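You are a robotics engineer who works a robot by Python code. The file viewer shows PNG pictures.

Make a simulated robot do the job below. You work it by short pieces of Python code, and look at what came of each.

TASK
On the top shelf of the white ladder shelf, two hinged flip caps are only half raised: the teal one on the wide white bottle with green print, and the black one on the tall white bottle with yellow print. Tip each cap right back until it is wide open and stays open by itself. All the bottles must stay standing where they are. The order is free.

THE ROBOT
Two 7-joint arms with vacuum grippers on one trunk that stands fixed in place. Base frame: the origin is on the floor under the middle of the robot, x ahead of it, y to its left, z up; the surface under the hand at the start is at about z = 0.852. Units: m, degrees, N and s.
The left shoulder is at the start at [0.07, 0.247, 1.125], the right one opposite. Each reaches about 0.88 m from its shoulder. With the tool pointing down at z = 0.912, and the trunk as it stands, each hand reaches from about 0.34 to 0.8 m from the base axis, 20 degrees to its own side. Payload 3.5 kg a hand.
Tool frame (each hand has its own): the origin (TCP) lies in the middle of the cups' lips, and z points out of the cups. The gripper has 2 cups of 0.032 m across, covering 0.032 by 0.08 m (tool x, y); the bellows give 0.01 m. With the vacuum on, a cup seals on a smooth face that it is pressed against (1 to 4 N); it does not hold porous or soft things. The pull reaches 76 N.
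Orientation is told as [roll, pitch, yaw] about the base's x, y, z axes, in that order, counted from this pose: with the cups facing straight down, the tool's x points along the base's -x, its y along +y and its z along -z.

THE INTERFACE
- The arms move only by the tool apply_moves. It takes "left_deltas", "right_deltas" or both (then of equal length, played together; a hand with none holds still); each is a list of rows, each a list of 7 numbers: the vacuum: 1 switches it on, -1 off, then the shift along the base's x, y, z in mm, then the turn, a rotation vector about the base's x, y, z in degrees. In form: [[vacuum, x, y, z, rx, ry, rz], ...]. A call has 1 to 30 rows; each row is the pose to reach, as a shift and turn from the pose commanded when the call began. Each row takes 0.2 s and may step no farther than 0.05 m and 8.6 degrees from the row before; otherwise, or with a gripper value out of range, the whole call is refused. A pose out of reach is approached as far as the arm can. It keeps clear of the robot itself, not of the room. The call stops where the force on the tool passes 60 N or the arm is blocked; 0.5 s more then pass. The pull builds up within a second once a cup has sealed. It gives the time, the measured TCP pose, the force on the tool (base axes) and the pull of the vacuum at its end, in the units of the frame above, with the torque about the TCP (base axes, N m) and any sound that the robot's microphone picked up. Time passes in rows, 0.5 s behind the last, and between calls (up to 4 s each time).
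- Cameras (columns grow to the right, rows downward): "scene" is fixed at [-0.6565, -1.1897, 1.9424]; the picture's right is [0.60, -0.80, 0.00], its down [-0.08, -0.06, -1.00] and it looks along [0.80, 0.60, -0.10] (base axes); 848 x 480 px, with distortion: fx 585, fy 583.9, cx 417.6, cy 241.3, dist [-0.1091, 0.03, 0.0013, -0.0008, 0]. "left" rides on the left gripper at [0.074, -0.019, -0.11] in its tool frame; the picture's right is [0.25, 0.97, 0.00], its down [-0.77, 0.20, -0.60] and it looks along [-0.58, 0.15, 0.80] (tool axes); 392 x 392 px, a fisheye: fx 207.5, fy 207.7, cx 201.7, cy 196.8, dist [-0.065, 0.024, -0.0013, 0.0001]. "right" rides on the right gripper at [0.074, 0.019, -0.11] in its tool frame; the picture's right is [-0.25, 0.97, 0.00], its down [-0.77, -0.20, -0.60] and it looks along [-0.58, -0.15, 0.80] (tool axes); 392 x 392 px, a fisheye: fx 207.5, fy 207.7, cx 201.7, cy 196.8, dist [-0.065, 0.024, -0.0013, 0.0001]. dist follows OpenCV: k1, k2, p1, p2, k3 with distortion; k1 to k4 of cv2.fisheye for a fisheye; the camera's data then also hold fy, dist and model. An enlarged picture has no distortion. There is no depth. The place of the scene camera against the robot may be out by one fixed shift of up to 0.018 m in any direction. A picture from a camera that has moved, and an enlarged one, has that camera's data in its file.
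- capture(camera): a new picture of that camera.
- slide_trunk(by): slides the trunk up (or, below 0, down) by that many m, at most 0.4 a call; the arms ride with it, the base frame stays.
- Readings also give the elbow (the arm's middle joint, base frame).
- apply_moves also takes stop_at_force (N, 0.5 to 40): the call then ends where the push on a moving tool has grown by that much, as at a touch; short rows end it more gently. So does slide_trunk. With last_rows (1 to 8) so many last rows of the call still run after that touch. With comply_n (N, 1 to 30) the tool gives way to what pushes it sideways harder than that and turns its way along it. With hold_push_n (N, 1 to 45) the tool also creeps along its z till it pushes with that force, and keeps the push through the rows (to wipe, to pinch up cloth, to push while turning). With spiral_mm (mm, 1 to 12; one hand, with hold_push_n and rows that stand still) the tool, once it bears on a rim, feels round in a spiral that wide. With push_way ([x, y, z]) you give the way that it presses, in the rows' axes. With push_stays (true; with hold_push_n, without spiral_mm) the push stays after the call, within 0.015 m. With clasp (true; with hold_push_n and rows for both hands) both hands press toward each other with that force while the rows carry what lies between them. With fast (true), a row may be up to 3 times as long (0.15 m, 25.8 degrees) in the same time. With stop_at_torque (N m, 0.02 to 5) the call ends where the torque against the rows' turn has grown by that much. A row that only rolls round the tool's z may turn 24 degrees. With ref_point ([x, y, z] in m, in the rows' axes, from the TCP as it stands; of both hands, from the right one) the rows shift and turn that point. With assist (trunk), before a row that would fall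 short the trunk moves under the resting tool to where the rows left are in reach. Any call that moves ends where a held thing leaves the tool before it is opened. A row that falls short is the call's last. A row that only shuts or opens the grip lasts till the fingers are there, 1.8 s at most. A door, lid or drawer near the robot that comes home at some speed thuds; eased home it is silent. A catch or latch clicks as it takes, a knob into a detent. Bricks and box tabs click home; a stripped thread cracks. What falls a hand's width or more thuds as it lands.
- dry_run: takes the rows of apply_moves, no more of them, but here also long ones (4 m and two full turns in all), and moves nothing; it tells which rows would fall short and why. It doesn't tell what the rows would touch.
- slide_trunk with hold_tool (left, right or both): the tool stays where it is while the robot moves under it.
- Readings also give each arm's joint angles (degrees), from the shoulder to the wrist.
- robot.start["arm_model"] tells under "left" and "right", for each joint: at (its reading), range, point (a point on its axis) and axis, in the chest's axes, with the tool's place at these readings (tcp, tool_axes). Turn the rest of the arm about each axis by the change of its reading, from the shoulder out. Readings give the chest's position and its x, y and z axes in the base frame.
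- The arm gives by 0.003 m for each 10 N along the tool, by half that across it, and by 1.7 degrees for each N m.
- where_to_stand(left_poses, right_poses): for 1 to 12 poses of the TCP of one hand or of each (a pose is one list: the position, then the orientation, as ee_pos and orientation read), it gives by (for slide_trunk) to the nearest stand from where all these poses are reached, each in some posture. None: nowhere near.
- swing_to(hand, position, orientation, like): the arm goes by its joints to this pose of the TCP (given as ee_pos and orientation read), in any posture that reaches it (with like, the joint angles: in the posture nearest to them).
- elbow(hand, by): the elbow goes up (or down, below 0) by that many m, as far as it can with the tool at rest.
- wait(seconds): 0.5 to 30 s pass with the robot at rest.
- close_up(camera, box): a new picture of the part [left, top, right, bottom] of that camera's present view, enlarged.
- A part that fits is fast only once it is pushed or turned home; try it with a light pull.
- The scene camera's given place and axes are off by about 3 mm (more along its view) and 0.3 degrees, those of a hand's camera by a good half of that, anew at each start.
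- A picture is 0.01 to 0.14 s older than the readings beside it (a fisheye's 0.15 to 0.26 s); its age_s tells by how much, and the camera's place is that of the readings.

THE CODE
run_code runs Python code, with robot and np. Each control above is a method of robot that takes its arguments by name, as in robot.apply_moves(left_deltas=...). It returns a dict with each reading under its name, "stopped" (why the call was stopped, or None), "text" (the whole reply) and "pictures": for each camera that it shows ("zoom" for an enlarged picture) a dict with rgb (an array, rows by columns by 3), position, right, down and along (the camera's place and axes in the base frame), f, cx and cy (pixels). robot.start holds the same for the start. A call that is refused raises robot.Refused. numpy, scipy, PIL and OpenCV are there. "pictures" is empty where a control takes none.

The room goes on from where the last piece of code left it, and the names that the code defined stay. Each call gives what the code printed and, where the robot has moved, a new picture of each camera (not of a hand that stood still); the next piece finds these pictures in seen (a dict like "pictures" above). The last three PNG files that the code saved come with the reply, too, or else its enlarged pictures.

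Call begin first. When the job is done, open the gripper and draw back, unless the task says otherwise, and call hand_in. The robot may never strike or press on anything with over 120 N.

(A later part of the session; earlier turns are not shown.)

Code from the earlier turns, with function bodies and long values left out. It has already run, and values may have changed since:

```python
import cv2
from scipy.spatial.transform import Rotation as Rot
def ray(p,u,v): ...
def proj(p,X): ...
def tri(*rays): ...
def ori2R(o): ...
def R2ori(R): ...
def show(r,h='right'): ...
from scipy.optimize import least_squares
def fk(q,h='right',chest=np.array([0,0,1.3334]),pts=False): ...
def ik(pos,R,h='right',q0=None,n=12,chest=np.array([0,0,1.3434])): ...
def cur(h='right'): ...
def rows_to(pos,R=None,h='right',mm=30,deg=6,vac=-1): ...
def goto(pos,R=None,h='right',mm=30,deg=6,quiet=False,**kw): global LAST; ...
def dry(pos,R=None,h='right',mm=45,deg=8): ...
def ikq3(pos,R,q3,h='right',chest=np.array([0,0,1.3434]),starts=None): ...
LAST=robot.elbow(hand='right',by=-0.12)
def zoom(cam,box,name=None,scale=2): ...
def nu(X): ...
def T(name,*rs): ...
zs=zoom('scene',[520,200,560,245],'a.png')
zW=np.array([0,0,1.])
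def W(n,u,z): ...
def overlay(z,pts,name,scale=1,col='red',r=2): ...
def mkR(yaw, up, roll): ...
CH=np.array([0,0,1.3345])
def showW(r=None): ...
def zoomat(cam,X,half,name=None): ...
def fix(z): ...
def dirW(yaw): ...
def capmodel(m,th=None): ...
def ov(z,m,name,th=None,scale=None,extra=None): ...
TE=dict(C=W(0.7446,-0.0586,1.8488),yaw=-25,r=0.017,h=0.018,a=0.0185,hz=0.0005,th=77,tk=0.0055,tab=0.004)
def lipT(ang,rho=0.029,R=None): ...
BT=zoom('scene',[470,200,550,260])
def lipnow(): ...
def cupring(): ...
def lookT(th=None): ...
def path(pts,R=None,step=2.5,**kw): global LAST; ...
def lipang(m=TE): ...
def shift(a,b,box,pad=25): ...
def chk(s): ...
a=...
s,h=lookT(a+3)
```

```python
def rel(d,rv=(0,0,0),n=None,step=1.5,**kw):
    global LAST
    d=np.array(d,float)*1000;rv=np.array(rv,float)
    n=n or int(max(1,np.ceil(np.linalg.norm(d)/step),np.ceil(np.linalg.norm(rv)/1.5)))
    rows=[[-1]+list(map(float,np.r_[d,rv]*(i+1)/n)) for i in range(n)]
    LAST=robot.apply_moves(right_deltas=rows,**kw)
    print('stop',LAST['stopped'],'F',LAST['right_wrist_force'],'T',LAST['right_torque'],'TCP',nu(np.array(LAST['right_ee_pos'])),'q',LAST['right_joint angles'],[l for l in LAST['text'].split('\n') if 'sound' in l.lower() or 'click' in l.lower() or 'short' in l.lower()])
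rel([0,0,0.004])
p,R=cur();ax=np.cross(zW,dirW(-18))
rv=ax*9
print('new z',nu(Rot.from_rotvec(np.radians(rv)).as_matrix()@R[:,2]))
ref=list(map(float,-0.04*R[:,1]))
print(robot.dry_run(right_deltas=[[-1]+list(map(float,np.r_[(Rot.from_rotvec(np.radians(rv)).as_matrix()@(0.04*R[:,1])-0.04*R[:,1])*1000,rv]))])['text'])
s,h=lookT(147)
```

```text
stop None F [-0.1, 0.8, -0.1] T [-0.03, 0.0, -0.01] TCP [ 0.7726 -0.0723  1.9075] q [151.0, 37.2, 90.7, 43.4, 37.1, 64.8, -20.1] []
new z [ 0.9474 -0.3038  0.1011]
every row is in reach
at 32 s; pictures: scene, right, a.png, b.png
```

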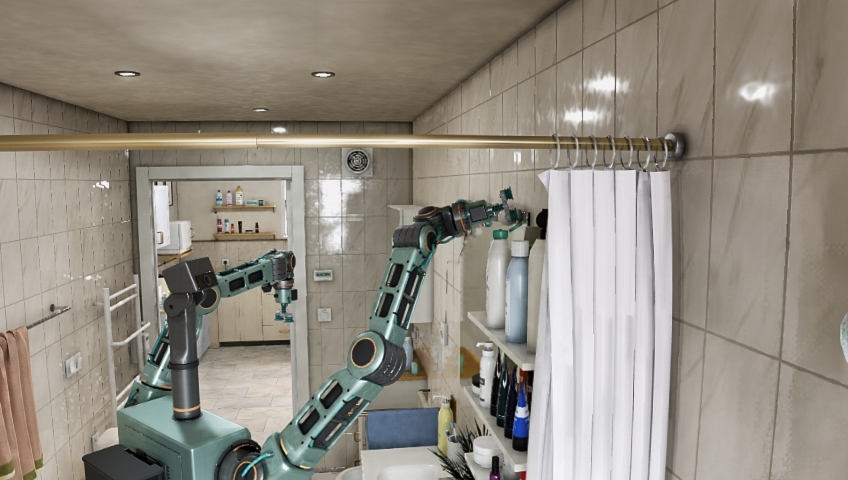

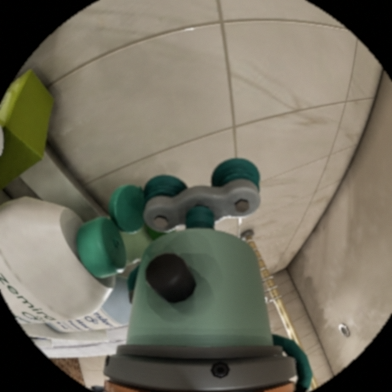

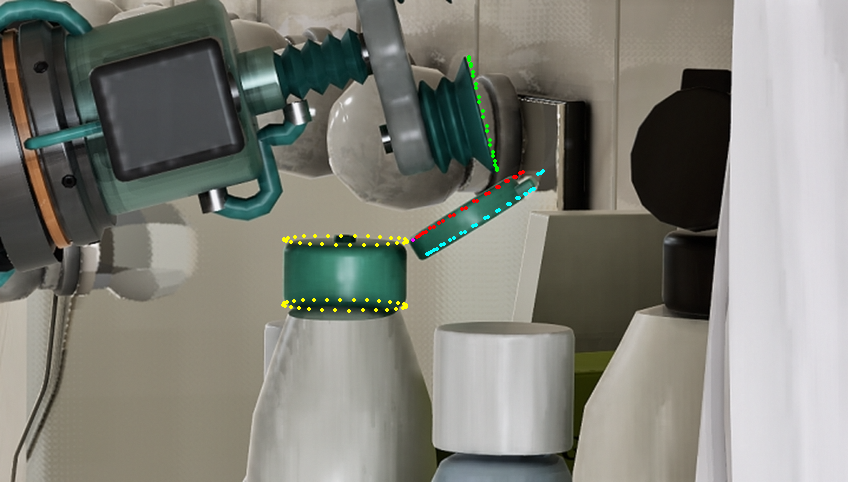

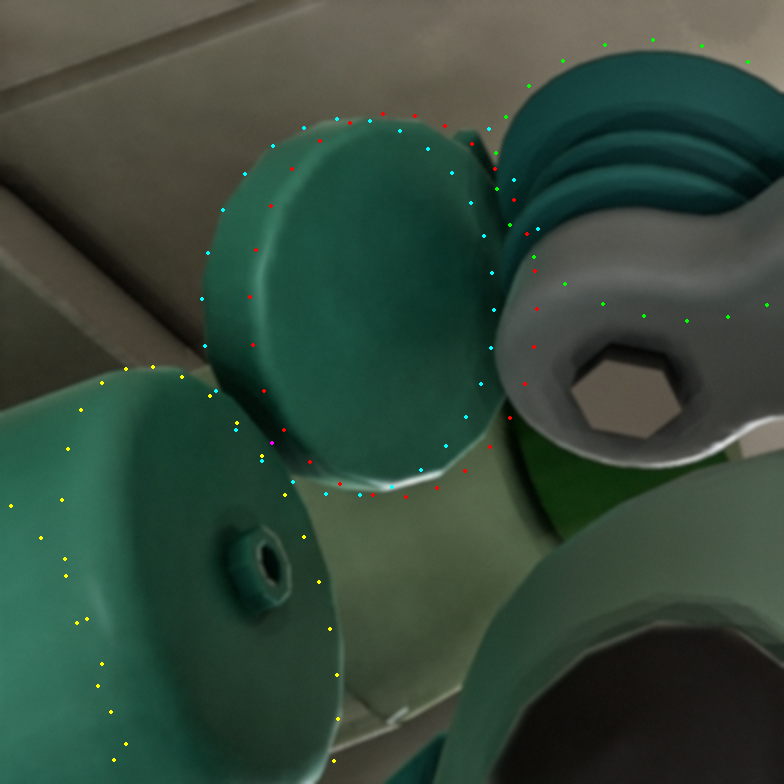

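```python
rel([0,0,0],rv,n=9,ref_point=ref)
rel([0,0,-0.003])
s,h=lookT(147);chk(s)
```

```text
stop None F [-1.1, 0.4, 0.2] T [0.0, 0.0, -0.01] TCP [ 0.7755 -0.0745  1.9085] q [151.2, 27.3, 96.8, 23.0, 36.8, 63.0, -28.0] []
stop None F [-0.4, -0.3, -0.2] T [-0.03, 0.0, -0.03] TCP [ 0.7768 -0.0742  1.9088] q [151.2, 27.7, 96.7, 23.8, 37.2, 63.3, -27.4] []
cap shift px (3.6px/mm) (0, 0, 0.99)
at 35 s; pictures: scene, right, a.png, b.png
```

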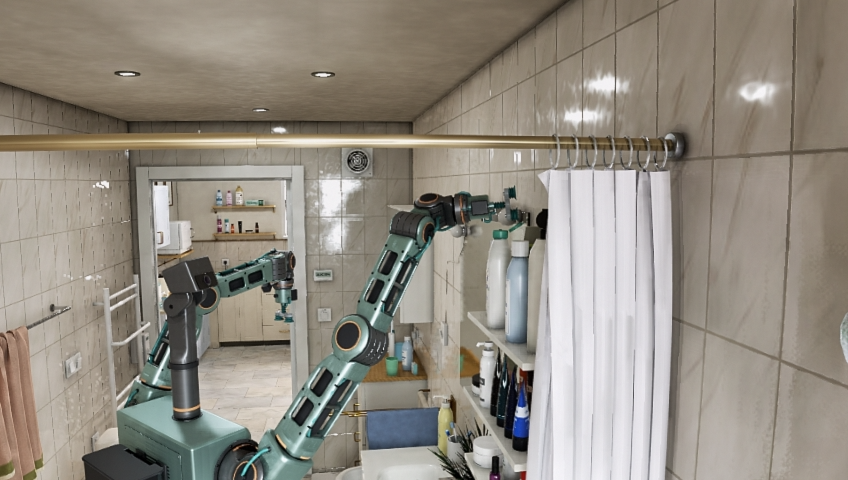

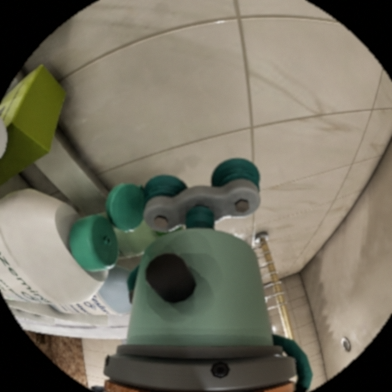

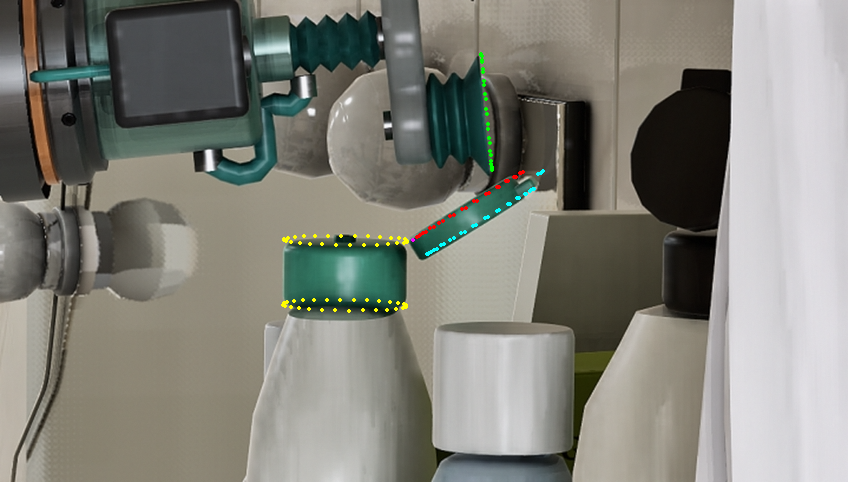

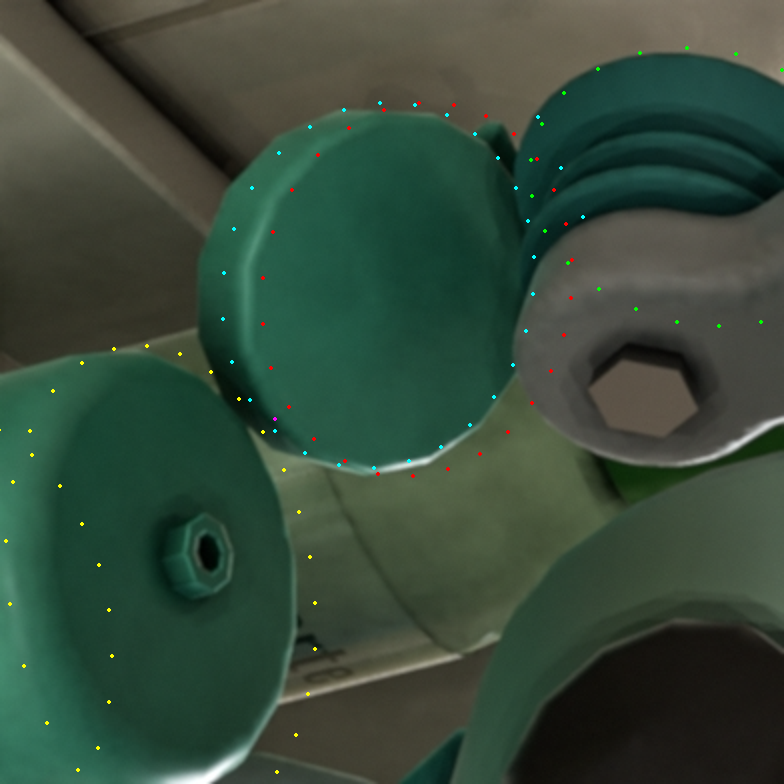

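```python
def tealang(s):
    a=s['rgb'].astype(int);m=(a[...,1]-a[...,0]>22)&(a[...,1]>50)&(a[...,1]-a[...,2]>4)&(a[...,2]>a[...,0]+8)
    ys,xs=np.nonzero(m);r=np.hypot(xs-412,ys-240);k=(xs>500)&(r<135)&(r>105)
    if k.sum()<10:return None
    return round(float(180-np.degrees(np.arctan2(240-ys[k],xs[k]-412)).mean()),1),int(k.sum())
print(tealang(s))
for i in range(7):
    rel([0,0,-0.0015],n=2,stop_at_force=3)
    s=zoom('scene',[470,200,550,260]);d=shift(BT,s,(310,255,400,350));print(i,'shift',d,tealang(s))
    if LAST['stopped'] or abs(d[0])+abs(d[1])>=1:break
s,h=lookT(160)
```

```text
(154.1, 477)
stop None F [0.0, 0.2, -0.1] T [0.01, 0.01, 0.04] TCP [ 0.7777 -0.0746  1.9059] q [151.1, 28.1, 96.6, 24.5, 37.7, 63.5, -26.8] []
0 shift (0, 0, 1.0) (154.1, 477)
stop None F [0.3, 0.3, -0.1] T [-0.01, -0.02, -0.02] TCP [ 0.7777 -0.0757  1.9041] q [151.1, 28.8, 96.6, 25.8, 38.7, 64.0, -25.8] []
1 shift (0, 0, 0.99) (156.1, 461)
stop None F [-1.3, -0.7, 0.7] T [0.02, 0.03, 0.0] TCP [ 0.7773 -0.0745  1.9038] q [151.0, 29.2, 96.7, 26.6, 39.2, 64.3, -25.1] []
2 shift (0, 0, 0.99) (157.0, 473)
stop None F [-0.2, 0.0, 0.4] T [0.05, -0.02, 0.02] TCP [ 0.7768 -0.0747  1.9024] q [151.0, 29.4, 96.7, 27.2, 39.6, 64.6, -24.7] []
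3 shift (0, 0, 0.99) (157.1, 484)
stop None F [-1.4, 0.4, 1.1] T [0.03, 0.02, -0.01] TCP [ 0.7774 -0.0752  1.8999] q [150.8, 30.2, 96.7, 28.6, 40.5, 65.1, -23.6] []
4 shift (19, -1, 0.98) (162.0, 806)
at 39 s; pictures: scene, right, a.png, b.png
```

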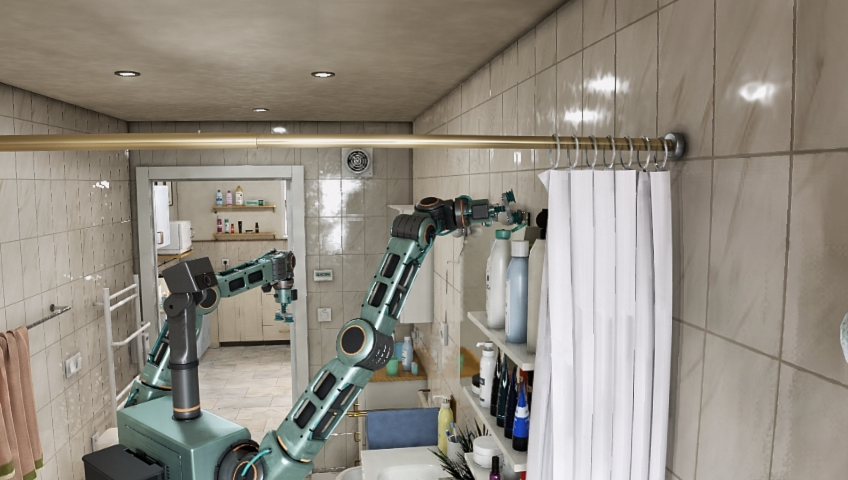

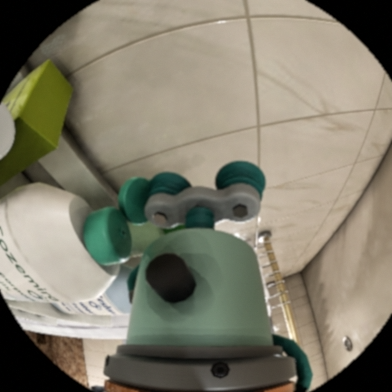

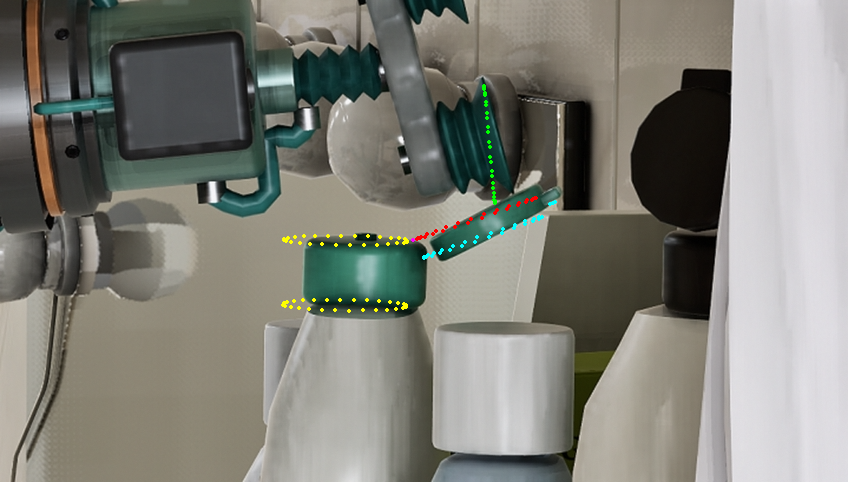

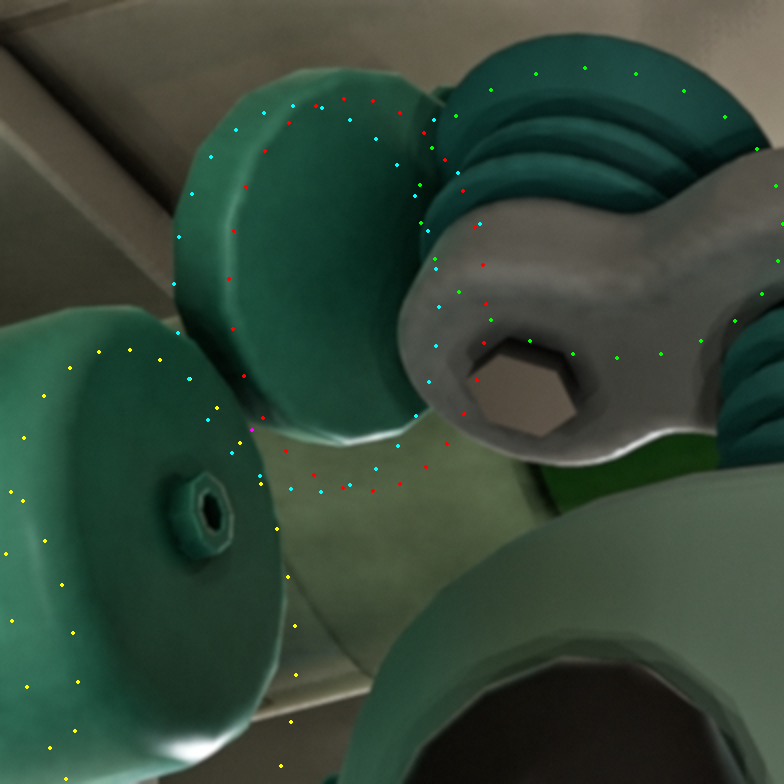

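```python
rel([0,0,0.005],n=15)
s=zoom('scene',[470,200,550,260]);print(shift(BT,s,(310,255,400,350)),tealang(s))
s,h=lookT(150)
```

```text
stop None F [0.4, -0.2, 0.8] T [0.02, -0.01, 0.0] TCP [ 0.7783 -0.0745  1.9038] q [151.1, 28.7, 96.6, 25.8, 38.8, 64.0, -25.6] []
(0, 0, 0.99) (157.0, 472)
at 42 s; pictures: scene, right, a.png, b.png
```

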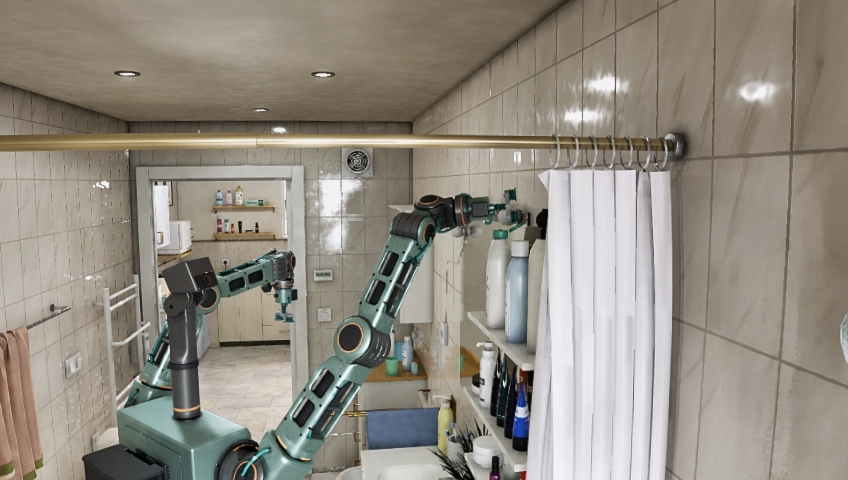

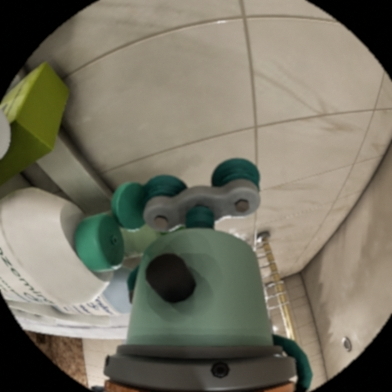

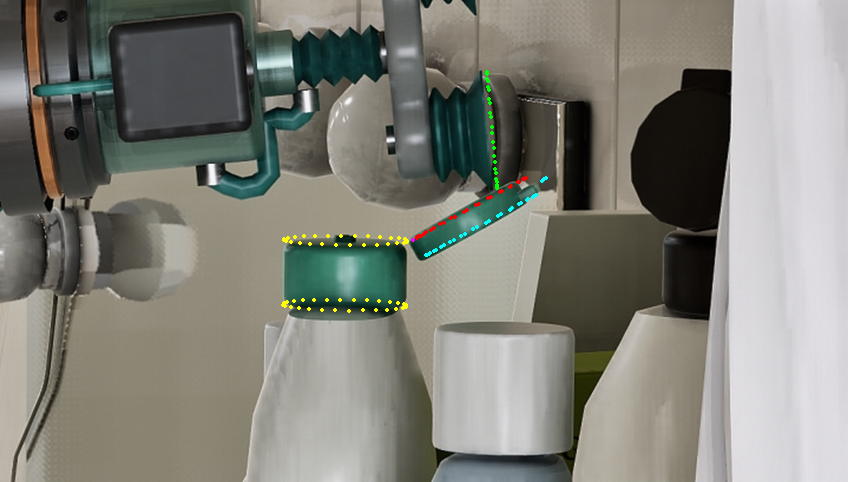

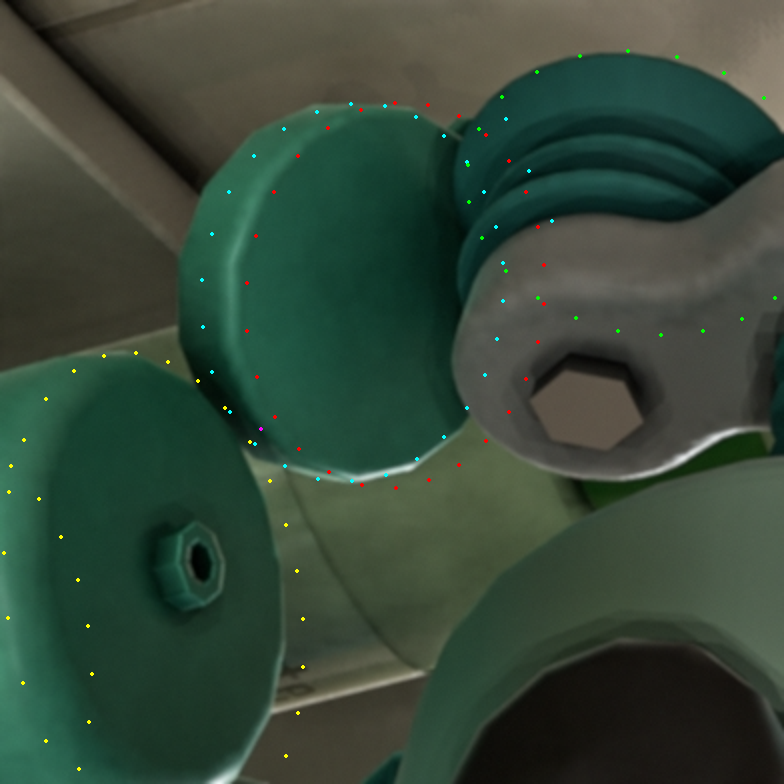

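```python
p,R=cur()
rel(zW*0.012-dirW(-18)*0.004,n=6)
rel(zW*0.012-dirW(-18)*0.03,-ax*8,n=8)
tgt=W(0.675,-0.08,1.93);Rt=mkR(-10,22,90);dry(tgt,Rt,mm=12,deg=4)
goto(tgt,Rt,mm=12,deg=4);showW()
s=zoom('scene',[470,200,550,260]);print(shift(BT,s,(310,255,400,350)),tealang(s));ov(fix(s),TE,'a.png',th=151)
for u_,n_ in ((-0.2,0.675),(-0.29,0.68)):
    dry(W(n_,u_,1.93),mkR(-15,25,90),mm=15,deg=4)
```

```text
stop None F [0.0, -0.2, -0.2] T [-0.03, -0.01, 0.02] TCP [ 0.7739 -0.0741  1.9155] q [151.5, 24.9, 97.2, 18.5, 33.7, 61.7, -31.5] []
stop None F [-0.5, 0.0, 0.3] T [0.03, 0.02, 0.02] TCP [ 0.7458 -0.0643  1.9279] q [152.8, 32.4, 92.3, 38.4, 39.8, 65.6, -20.6] []
every row is in reach
stopped None t 47.6
  ee_pos [0.4204, -0.5327, 1.9322]
  orientation [111.7, 0.1, -145.2]
  wrist_force [0.4, -0.9, 1.2]
  torque [0.02, -0.01, 0.02]
  joint angles [153.8, 43.1, 103.3, 63.3, 51.6, 70.3, -14.4]
  elbow [0.1908, -0.4706, 1.59]
  chest [-0.0009, 0.0, 1.3362]
TCP nu [ 0.6739 -0.0794  1.9322] z [ 0.9143 -0.1652  0.3697] x [0.1771 0.9842 0.0017] elbow nu [ 0.4677 -0.1978  1.59  ]
(0, 0, 1.0) (156.7, 499)
every row is in reach
every row is in reach
at 48 s; pictures: scene, right, a.png
```

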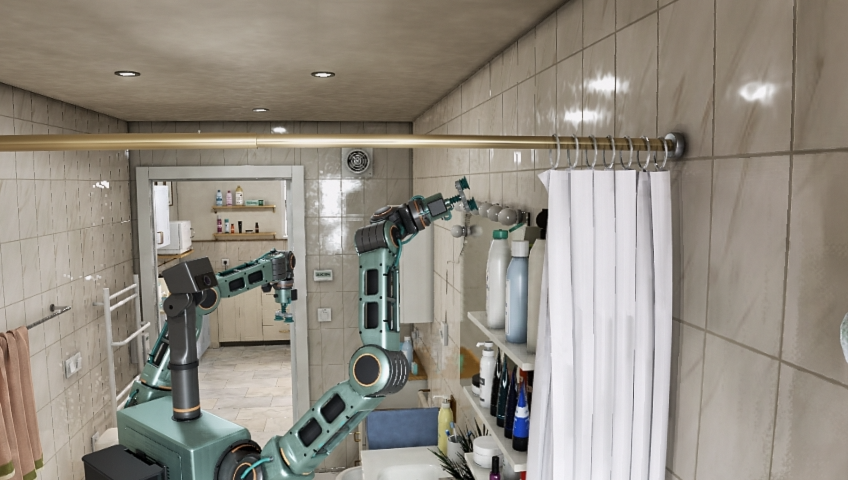

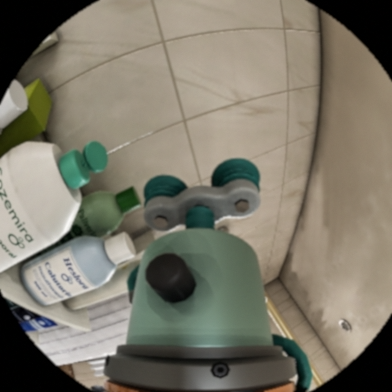

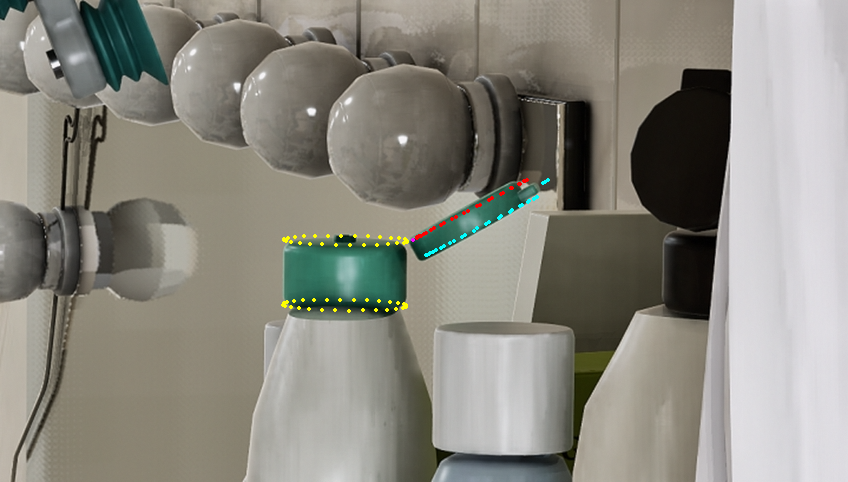

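```python
BC=W(0.765,-0.2885,1.88)
goto(W(0.685,-0.23,1.94),mkR(-15,25,90),mm=12,deg=4);showW()
Z4=zoomat('right',BC,36,'a.png');V4=robot.capture(camera='right')['pictures']['right']
goto(W(0.69,-0.31,1.94),mkR(-18,27,90),mm=12,deg=4);showW()
Z5=zoomat('right',BC,40,'b.png')
S5=zoom('scene',[480,170,590,260],'c.png');P5=cur()
```

```text
stopped None t 50.7
  ee_pos [0.3206, -0.6489, 1.9373]
  orientation [115.1, -0.1, -149.7]
  wrist_force [1.0, 0.6, 0.0]
  torque [-0.05, -0.04, -0.03]
  joint angles [160.0, 55.8, 103.5, 65.5, 38.5, 63.1, -36.8]
  elbow [0.1409, -0.5243, 1.5494]
  chest [-0.0006, 0.0, 1.3366]
TCP nu [ 0.6855 -0.2321  1.9373] z [ 0.8761 -0.2291  0.4242] x [ 0.2538  0.9673 -0.0017] elbow nu [ 0.4704 -0.2711  1.5494]
stopped None t 52.7
  ee_pos [0.2685, -0.7064, 1.9394]
  orientation [117.1, -0.1, -153.2]
  wrist_force [0.7, 0.3, 0.0]
  torque [0.01, -0.01, -0.02]
  joint angles [158.5, 59.5, 110.8, 62.8, 26.4, 59.5, -56.2]
  elbow [0.1351, -0.5388, 1.5293]
  chest [-0.0005, -0.0003, 1.3359]
TCP nu [ 0.6894 -0.3096  1.9394] z [ 0.8459 -0.2773  0.4555] x [ 0.3123  0.95   -0.0017] elbow nu [ 0.4765 -0.2855  1.5293]
at 53 s; pictures: scene, right, a.png, b.png, c.png
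```

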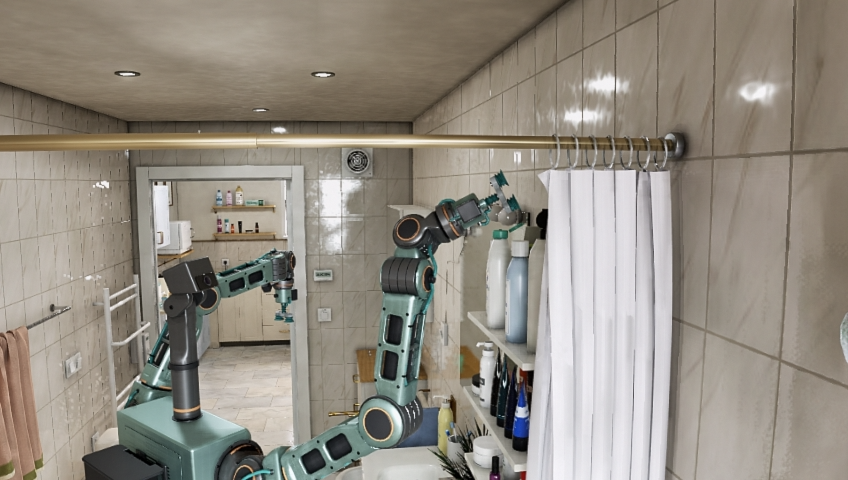

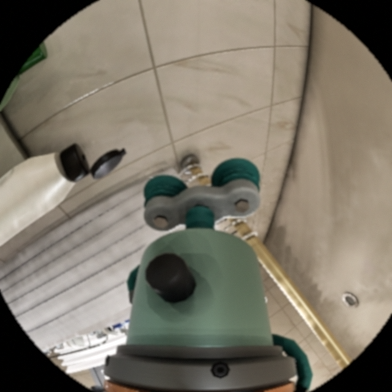

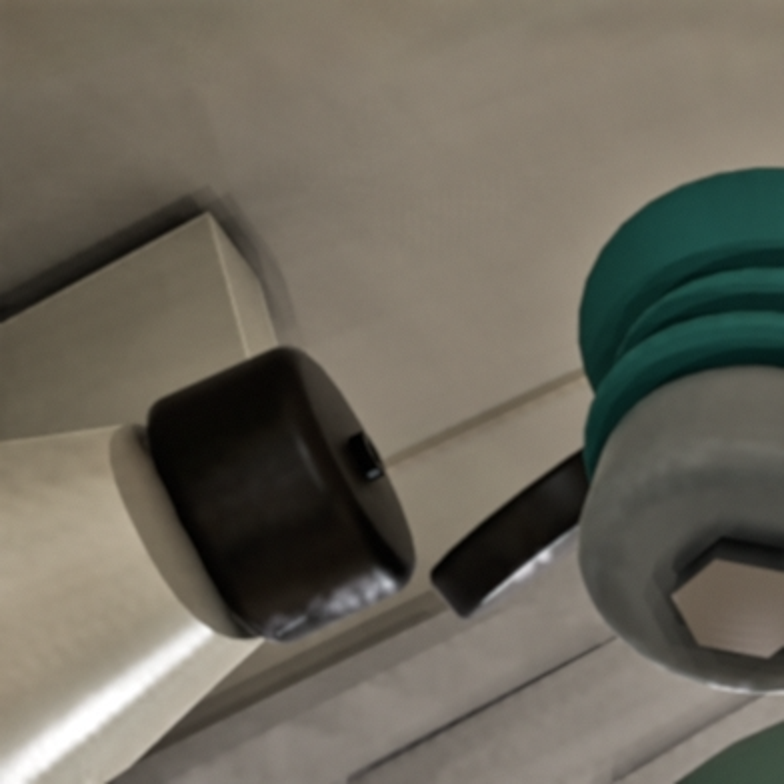

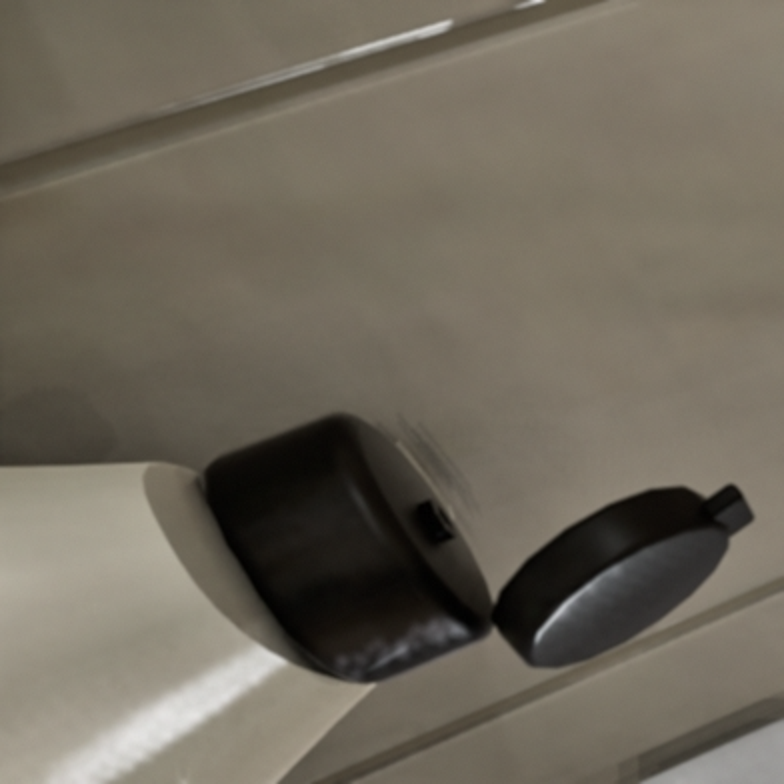

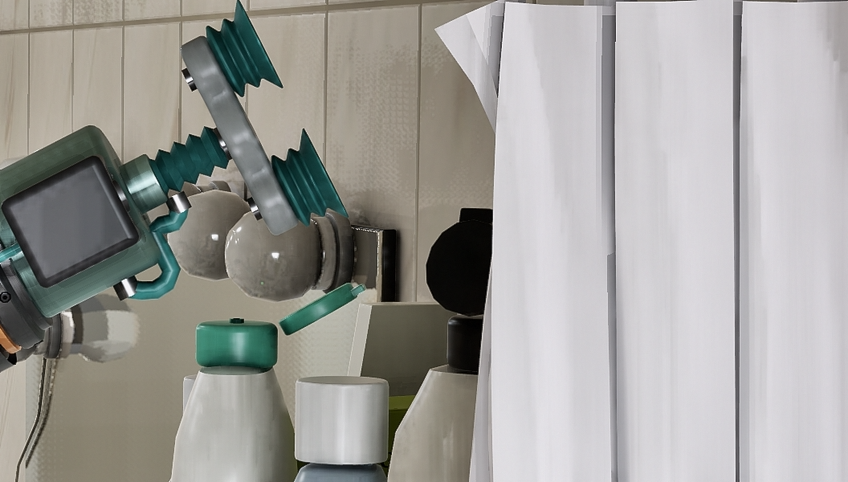

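```python
p,R=P5;lc=p-0.024*R[:,1]
print(proj(fix(S5),[lc,p+0.024*R[:,1]]))
T('nozzle',ray(Z4,372/2,455/2),ray(Z5,443/2,519/2))
T('tab',ray(Z5,744/2,502/2),ray(fix(zs),481,93))
from scipy.optimize import minimize
def sil(z,m,th=None,S=2):
    H,Wd=z['rgb'].shape[:2];im=np.zeros((H*S,Wd*S),np.uint8)
    A,B,Cc,Hh=capmodel(m,th)
    d=dirW(m['yaw']);s_=np.cross(zW,d);t=np.radians(m['th'] if th is None else th);e=-np.cos(t)*d+np.sin(t)*zW;nn=np.sin(t)*d+np.cos(t)*zW
    tab=[Hh+e*(m['a']+m['r']+a)+nn*(m['tk']/2+b)+s_*c for a in(-0.001,m['tab']) for b in(-.0013,.0013) for c in(-.006,.006)]
    for pts in (A,B+Cc[:-3],tab):
        q=(proj(z,np.array(pts))+.5)*S-.5
        cv2.fillConvexPoly(im,cv2.convexHull((q*16).astype(np.int32)),255,cv2.LINE_AA,4)
    return cv2.resize(im,(Wd,H),interpolation=cv2.INTER_AREA)/255.
def dark(z,thr=62):
    a=z['rgb'].astype(int);g=a.mean(2);blue=(a[...,2]>=a[...,0]-2)&(g<135)&(a[...,1]-a[...,0]<10)
    return ((g<thr)&(a[...,1]-a[...,0]<8)).astype(float)
def hullmask(z,polys,sc):
    H,Wd=z['rgb'].shape[:2];im=np.zeros((H*4,Wd*4),np.uint8)
    for p_ in polys: cv2.fillPoly(im,[(np.array(p_)*4/sc).astype(np.int32)],255)
    return cv2.resize(im,(Wd,H),interpolation=cv2.INTER_AREA)/255.
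M5=hullmask(Z5,[[(205,475),(215,458),(330,413),(352,415),(385,440),(430,492),(470,560),(491,610),(488,635),(365,682),(335,676),(285,630),(235,555),(208,505)],
  [(493,615),(505,590),(545,548),(600,510),(650,489),(688,486),(705,500),(731,483),(742,488),(754,519),(731,536),(722,565),(680,610),(625,645),(575,665),(532,667),(505,640)]],2)
M4=hullmask(Z4,[[(147,420),(157,400),(275,347),(298,348),(325,375),(365,435),(400,505),(415,560),(408,587),(285,641),(255,634),(215,585),(170,500),(150,455)],
  [(431,577),(445,555),(500,507),(583,450),(581,520),(545,560),(468,617),(455,612)]],2)
W4=np.ones_like(M4);W4[:,288:]=0
Ms=dark(zs,45);Ws=np.zeros_like(Ms);Ws[80:400,372:492]=1;Ws[80:270,372:508]=1
keys=['yaw','r','h','a','hz','th','tk','tab']
def mk(x):
    m=dict(C=W(*x[:3]));m.update(dict(zip(keys,x[3:])));return m
x0=np.array([0.765,-0.2885,1.868,-100,0.015,0.018,0.0165,0.0005,78,0.0055,0.004]);scl=np.array([1e-3]*3+[3,5e-4,1e-3,5e-4,5e-4,2,5e-4,5e-4])
def res(y):
    m=mk(x0+y*scl);o=[]
    for z_,M,Wt in ((Z5,M5,1),(Z4,M4,W4),(fix(zs),Ms,Ws)):
        o.append((cv2.GaussianBlur((sil(z_,m)-M)*Wt,(0,0),3))[::3,::3].ravel())
    return np.concatenate(o+[y*0.3])
def jac(y):
    return np.stack([(res(y+0.3*e)-res(y-0.3*e))/0.6 for e in np.eye(len(y))],1)
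sol=least_squares(res,np.zeros(11),jac=jac,max_nfev=25);xb=x0+sol.x*scl;print(xb,sol.cost);BK=mk(xb)
ov(Z4,BK,'a.png');ov(Z5,BK,'b.png');ov(fix(zs),BK,'c.png')
```

```text
[[325.9203 172.8632]
 [261.2569  43.6679]]
nozzle [ 0.333  -0.7506  1.8705] nu [ 0.7662 -0.2953  1.8705] [0.0006, 0.0006]
tab [ 0.3203 -0.749   1.9056] nu [ 0.7561 -0.3032  1.9056] [0.0, 0.0]
[   0.7667   -0.2952    1.8675 -142.9864    0.0155    0.015     0.0167
    0.0011   79.4853    0.0056    0.0046] 76.07626369267642
at 53 s; pictures: a.png, b.png, c.png
```

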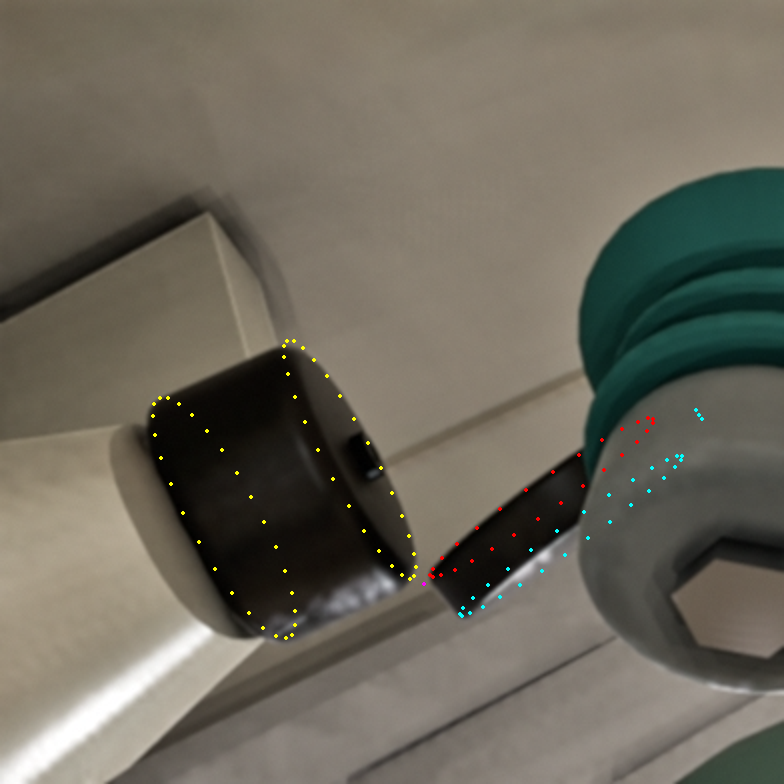

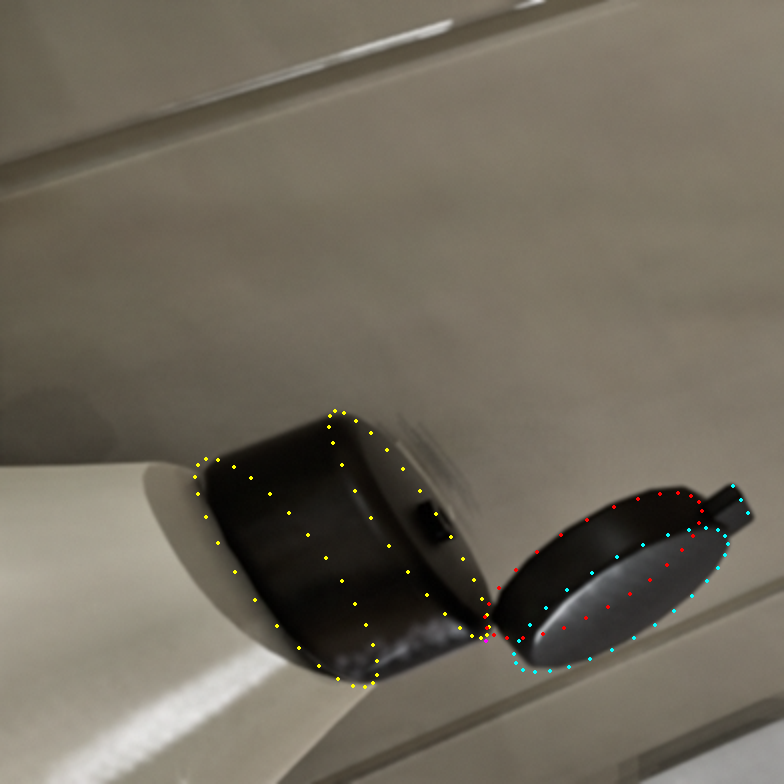

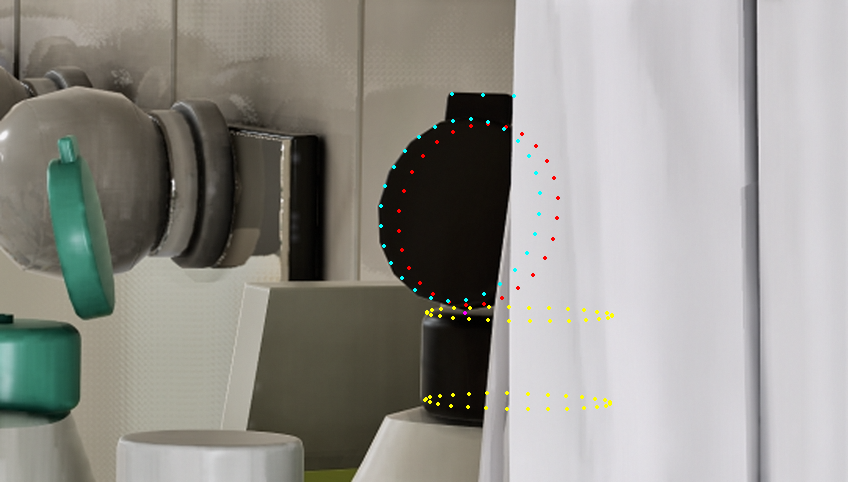

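```python
def grip_pts():
    a=np.linspace(0,2*np.pi,40,endpoint=False);parts={}
    def cyl(cx,cy,r,bs): return np.array([[cx+r*np.cos(t),cy+r*np.sin(t),-b] for b in bs for t in a])/1000
    parts['cup']=np.vstack([cyl(0,-24,16,[0]),cyl(0,-24,13,np.arange(2,16,2))])
    parts['bar']=np.vstack([cyl(0,y,11.5,np.arange(16,27,2)) for y in (-24,-12,0,12,24)])
    parts['up']=cyl(0,24,16,[0,5,10,15])
    parts['stem']=cyl(0,0,8,np.arange(26,58,3))
    parts['body']=np.vstack([cyl(0,0,r_,[57]) for r_ in (10,15,20)]+[cyl(0,0,27,np.arange(57,100,4)),cyl(0,0,34,np.arange(100,135,4)),cyl(0,0,45,np.arange(135,235,8))])
    parts['hose']=np.array([[x,-y,-b] for x in(-8,0,8) for y,b in [(12,42),(20,42),(20,50),(28,52),(36,55),(39,62),(36,72),(34,78)]])/1000
    parts['box']=np.array([[-x,y,-b] for x in (27,37,47) for y in(-17,0,17) for b in (62,80,100)])/1000
    parts['cam']=np.array([[x,y,-b] for x in (58,78,98) for y in(0,19,38) for b in (105,122,140)])/1000
    return parts
GP=grip_pts()
dB=dirW(BK['yaw']);sB=np.cross(zW,dB);HB=BK['C']+dB*BK['a']+zW*BK['hz']
print('d',nu(dB),'s',nu(sB),'H',nu(HB))
RB=mkR(-33,22,90)
def tcpB(dx,z,s=0.003,R=None):
    R=RB if R is None else R
    return HB+dB*dx+zW*z+sB*s+0.024*R[:,1]
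def lid_dist(X,th,m=BK):
    t=np.radians(th);e=-np.cos(t)*dB+np.sin(t)*zW;nn=np.sin(t)*dB+np.cos(t)*zW;v=X-HB
    a=v@e;b=v@sB;c=v@nn
    d1=np.hypot(np.maximum(np.hypot(a-m['a'],b)-m['r'],0),np.maximum(abs(c-m['tk']/2)-m['tk']/2,0))
    d2=np.sqrt(np.maximum(abs(a-m['a']-m['r']-.002)-.0026,0)**2+np.maximum(abs(b)-.006,0)**2+np.maximum(abs(c-m['tk']/2)-.0013,0)**2)
    return np.minimum(d1,d2)
def cyld(X,c,r,top):
    return np.hypot(np.maximum(np.hypot(*(X-c)[:,:2].T)-r,0),np.maximum(X[:,2]-top,0))
OB=dict(cap=(BK['C'],.016,1.871),sh=(BK['C'],.025,1.852),body=(BK['C'],.04,1.83),blue=(W(0.745,-0.19,0),.02,1.832),blueb=(W(0.745,-0.19,0),.045,1.79),green=(W(.81,-.17,0),.025,1.865),teal=(W(.76,-.065,0),.04,1.875),tealb=(W(.745,-.06,0),.06,1.83))
def sim(p,R,th):
    Pw={k:p+v@R.T for k,v in GP.items()};who=None
    while th<185:
        ds={k:lid_dist(v,th).min() for k,v in Pw.items()};k=min(ds,key=ds.get)
        if ds[k]>0.0003:break
        who=k;th+=0.5
    cl=sorted((round(float(cyld(v,*o).min()*1000),1),k,ko) for k,v in Pw.items() for ko,o in OB.items())[:3]
    return th,who,{k:round(float(v*1000),1) for k,v in ds.items() if v<0.02},cl
th=79.5
for dx,z_ in [(-0.036,0.032)]+[(x,0.031) for x in np.arange(-0.030,0.0101,0.002)]+[(0.011+0.0005*i,0.030-0.001*i) for i in range(6)]:
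    th,who,ds,cl=sim(tcpB(dx,z_),RB,th);print(round(dx,4),round(z_,4),th,who,ds,cl)
for dx,z_ in [(-0.036,0.032),(0.012,0.028)]:
    print(nu(tcpB(dx,z_)),ikq3(tcpB(dx,z_),RB,105,chest=CH,starts=[[150,40,50,20,50,-50]]))
```

```text
d [-0.7985 -0.602  -0.    ] s [ 0.602  -0.7985  0.    ] H [ 0.7534 -0.3053  1.8686]
-0.036 0.032 79.5 None {'cup': 13.7, 'bar': 12.8} [(9.7, 'bar', 'cap'), (12.4, 'cup', 'cap'), (21.5, 'hose', 'sh')]
-0.03 0.031 79.5 None {'cup': 7.9, 'bar': 7.0, 'stem': 19.5, 'hose': 17.7} [(8.3, 'bar', 'cap'), (11.3, 'cup', 'cap'), (21.4, 'hose', 'sh')]
-0.028 0.031 79.5 None {'cup': 5.9, 'bar': 5.1, 'stem': 18.6, 'hose': 17.2} [(8.2, 'bar', 'cap'), (11.3, 'cup', 'cap'), (21.8, 'hose', 'sh')]
-0.026 0.031 79.5 None {'cup': 3.9, 'bar': 3.2, 'stem': 17.8, 'hose': 16.9} [(8.2, 'bar', 'cap'), (11.3, 'cup', 'cap'), (22.2, 'hose', 'sh')]
-0.024 0.031 79.5 None {'cup': 1.9, 'bar': 1.4, 'stem': 17.2, 'hose': 16.9} [(8.2, 'bar', 'cap'), (11.3, 'cup', 'cap'), (22.8, 'hose', 'sh')]
-0.022 0.031 82.0 bar {'cup': 1.3, 'bar': 0.5, 'stem': 16.9, 'hose': 16.9} [(8.2, 'bar', 'cap'), (11.3, 'cup', 'cap'), (23.3, 'hose', 'sh')]
-0.02 0.031 87.5 bar {'cup': 2.0, 'bar': 0.5, 'stem': 16.9, 'hose': 16.9} [(8.2, 'bar', 'cap'), (11.3, 'cup', 'cap'), (23.7, 'hose', 'sh')]
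-0.018 0.031 93.0 bar {'cup': 2.7, 'bar': 0.3, 'stem': 17.1, 'hose': 16.9} [(8.3, 'bar', 'cap'), (11.3, 'cup', 'cap'), (24.2, 'hose', 'sh')]
-0.016 0.031 99.0 bar {'cup': 3.4, 'bar': 0.4, 'stem': 17.5, 'hose': 16.9} [(8.3, 'bar', 'cap'), (11.3, 'cup', 'cap'), (24.8, 'hose', 'sh')]
-0.014 0.031 104.5 bar {'cup': 3.8, 'bar': 0.4, 'stem': 18.0, 'hose': 17.0} [(8.6, 'bar', 'cap'), (11.3, 'cup', 'cap'), (25.4, 'hose', 'sh')]
-0.012 0.031 110.0 bar {'cup': 4.2, 'bar': 0.4, 'stem': 18.6, 'hose': 17.1} [(8.9, 'bar', 'cap'), (11.3, 'cup', 'cap'), (25.9, 'hose', 'sh')]
-0.01 0.031 115.5 bar {'cup': 4.5, 'bar': 0.5, 'stem': 19.4, 'hose': 17.2} [(9.3, 'bar', 'cap'), (11.3, 'cup', 'cap'), (26.3, 'hose', 'sh')]
-0.008 0.031 120.5 bar {'cup': 4.6, 'bar': 0.4, 'hose': 17.4} [(9.8, 'bar', 'cap'), (11.3, 'cup', 'cap'), (26.9, 'hose', 'sh')]
-0.006 0.031 125.5 bar {'cup': 4.8, 'bar': 0.4, 'hose': 17.7} [(10.4, 'bar', 'cap'), (11.3, 'cup', 'cap'), (27.2, 'bar', 'sh')]
-0.004 0.031 130.0 bar {'cup': 4.8, 'bar': 0.4, 'hose': 18.0} [(11.0, 'bar', 'cap'), (11.4, 'cup', 'cap'), (27.2, 'bar', 'sh')]
-0.002 0.031 134.5 bar {'cup': 5.0, 'bar': 0.4, 'hose': 18.4} [(11.5, 'cup', 'cap'), (11.7, 'bar', 'cap'), (27.3, 'bar', 'sh')]
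0.0 0.031 138.5 bar {'cup': 5.0, 'bar': 0.4, 'hose': 18.9} [(11.7, 'cup', 'cap'), (12.4, 'bar', 'cap'), (27.4, 'bar', 'sh')]
0.002 0.031 142.0 bar {'cup': 5.0, 'bar': 0.4, 'hose': 19.5} [(12.3, 'cup', 'cap'), (13.3, 'bar', 'cap'), (27.6, 'bar', 'sh')]
0.004 0.031 145.0 bar {'cup': 4.9, 'bar': 0.4} [(12.9, 'cup', 'cap'), (14.2, 'bar', 'cap'), (27.9, 'bar', 'sh')]
0.006 0.031 148.0 bar {'cup': 4.9, 'bar': 0.4} [(13.7, 'cup', 'cap'), (15.1, 'bar', 'cap'), (28.3, 'bar', 'sh')]
0.008 0.031 150.5 bar {'cup': 4.9, 'bar': 0.5} [(14.6, 'cup', 'cap'), (16.1, 'bar', 'cap'), (28.8, 'bar', 'sh')]
0.01 0.031 150.5 None {'cup': 3.9, 'bar': 0.4} [(15.4, 'cup', 'cap'), (17.2, 'bar', 'cap'), (29.4, 'bar', 'sh')]
0.011 0.03 153.5 bar {'cup': 3.8, 'bar': 0.4} [(14.9, 'cup', 'cap'), (17.2, 'bar', 'cap'), (28.8, 'bar', 'sh')]
0.0115 0.029 156.0 bar {'cup': 3.8, 'bar': 0.4} [(14.1, 'cup', 'cap'), (16.7, 'bar', 'cap'), (28.0, 'bar', 'sh')]
0.012 0.028 158.5 bar {'cup': 3.7, 'bar': 0.3} [(13.3, 'cup', 'cap'), (16.4, 'bar', 'cap'), (27.3, 'bar', 'sh')]
0.0125 0.027 161.5 bar {'cup': 3.7, 'bar': 0.5} [(12.6, 'cup', 'cap'), (16.1, 'bar', 'cap'), (26.6, 'bar', 'sh')]
0.013 0.026 164.0 bar {'cup': 3.5, 'bar': 0.4} [(11.9, 'cup', 'cap'), (15.8, 'bar', 'cap'), (25.9, 'bar', 'sh')]
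0.0135 0.025 166.5 bar {'cup': 3.4, 'bar': 0.3} [(11.3, 'cup', 'cap'), (15.7, 'bar', 'cap'), (25.2, 'bar', 'sh')]
[ 0.7764 -0.2811  1.9229] (np.float64(4.709700121355204e-13), array([146.8242,  51.1903, 105.    ,  45.8011, -11.4653,  58.2111,
       -79.444 ]))
[ 0.7381 -0.31    1.9189] (np.float64(3.6079402383726585e-13), array([150.1482,  57.0861, 105.    ,  56.8693,  -7.206 ,  64.1649,
       -79.4188]))
at 53 s; pictures: none, as the robot has not moved
```

```python
A1=tcpB(-0.038,0.05,-0.06);A2=tcpB(-0.038,0.045,0.0)
print(nu(A1),nu(A2))
p0,Rc=cur();rvv=Rot.from_matrix(RB@Rc.T).as_rotvec()
for f in np.linspace(0,1,6): print(f,sim(p0+(A1-p0)*f,Rot.from_rotvec(rvv*f).as_matrix()@Rc,79.5))
for f in np.linspace(0,1,6): print(f,sim(A1+(A2-A1)*f,RB,79.5))
rows=rows_to(A1,RB,mm=10,deg=3)
rows+=[[-1]+list(map(float,np.r_[(X-p0)*1000,np.degrees(rvv)])) for X in ((A1+A2)/2,A2,tcpB(-0.036,0.031,0),tcpB(-0.01,0.031,0),tcpB(0.013,0.026,0))]
print(robot.dry_run(right_deltas=rows)['text'])
```

```text
[ 0.7401 -0.2296  1.9409] [ 0.7762 -0.2775  1.9359]
0.0 (79.5, None, {}, [(55.8, 'cup', 'cap'), (63.6, 'cup', 'sh'), (66.6, 'bar', 'cap')])
0.2 (79.5, None, {}, [(47.3, 'cup', 'cap'), (57.7, 'cup', 'sh'), (57.8, 'bar', 'cap')])
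0.4 (79.5, None, {}, [(42.4, 'cup', 'cap'), (52.6, 'bar', 'cap'), (54.8, 'cup', 'sh')])
0.6000000000000001 (79.5, None, {}, [(41.6, 'cup', 'cap'), (51.7, 'bar', 'cap'), (54.4, 'cup', 'sh')])
0.8 (79.5, None, {}, [(44.8, 'cup', 'cap'), (47.1, 'cam', 'teal'), (55.1, 'bar', 'cap')])
1.0 (79.5, None, {}, [(31.3, 'cam', 'teal'), (52.0, 'cup', 'cap'), (52.6, 'hose', 'blue')])
0.0 (79.5, None, {}, [(31.3, 'cam', 'teal'), (52.0, 'cup', 'cap'), (52.6, 'hose', 'blue')])
0.2 (79.5, None, {}, [(29.3, 'cam', 'teal'), (43.4, 'cup', 'cap'), (50.8, 'hose', 'blue')])
0.4 (79.5, None, {}, [(28.3, 'cam', 'teal'), (36.5, 'cup', 'cap'), (42.7, 'bar', 'cap')])
0.6000000000000001 (79.5, None, {}, [(29.2, 'cam', 'teal'), (31.9, 'cup', 'cap'), (34.7, 'bar', 'cap')])
0.8 (79.5, None, {'cup': 19.6}, [(28.0, 'cup', 'cap'), (28.3, 'bar', 'cap'), (29.9, 'cam', 'teal')])
1.0 (79.5, None, {'cup': 16.6, 'bar': 17.0}, [(23.2, 'bar', 'cap'), (25.6, 'cup', 'cap'), (27.3, 'hose', 'cap')])
every row is in reach
at 53 s; pictures: scene
```

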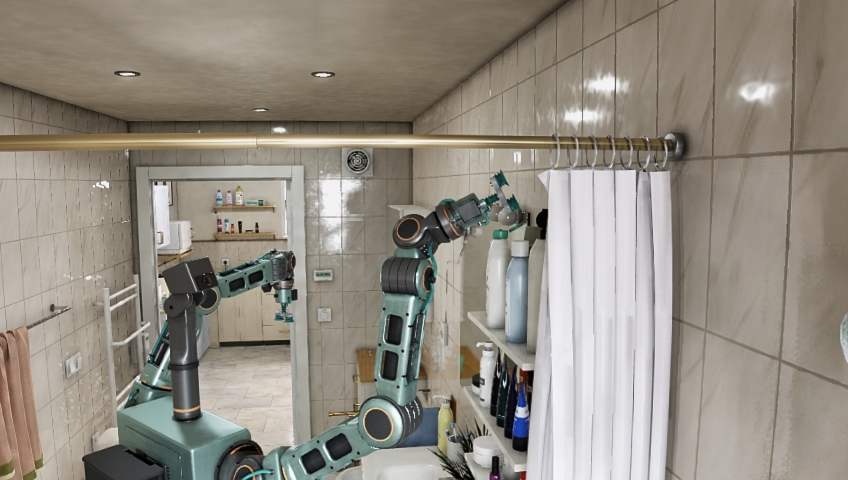

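```python
SB=[505,190,585,250]
BB=zoom('scene',SB)
A1=tcpB(-0.036,0.05,-0.05)
goto(A1,RB,mm=7,deg=2);showW()
def lookB(th=None):
    s=zoom('scene',SB);ov(fix(s),BK,'a.png',th=th,extra=cupring())
    h=zoomat('right',HB+zW*0.012,45);ov(h,BK,'b.png',th=th,extra=cupring())
    return s,h
s,h=lookB()
w=zoom('scene',[420,170,590,330],'c.png')
```

```text
stopped None t 55.9
  ee_pos [0.3592, -0.6944, 1.9423]
  orientation [111.9, 0.2, -167.8]
  wrist_force [0.1, 0.0, -0.8]
  torque [-0.02, 0.02, 0.05]
  joint angles [156.3, 48.8, 88.4, 49.4, 5.0, 65.7, -57.2]
  elbow [0.174, -0.4969, 1.5711]
  chest [-0.0004, -0.0002, 1.3359]
TCP nu [ 0.745  -0.237   1.9423] z [ 0.7792 -0.5037  0.373 ] x [0.5417 0.8406 0.0035] elbow nu [ 0.4744 -0.2283  1.5711]
at 56 s; pictures: scene, right, a.png, b.png, c.png
```

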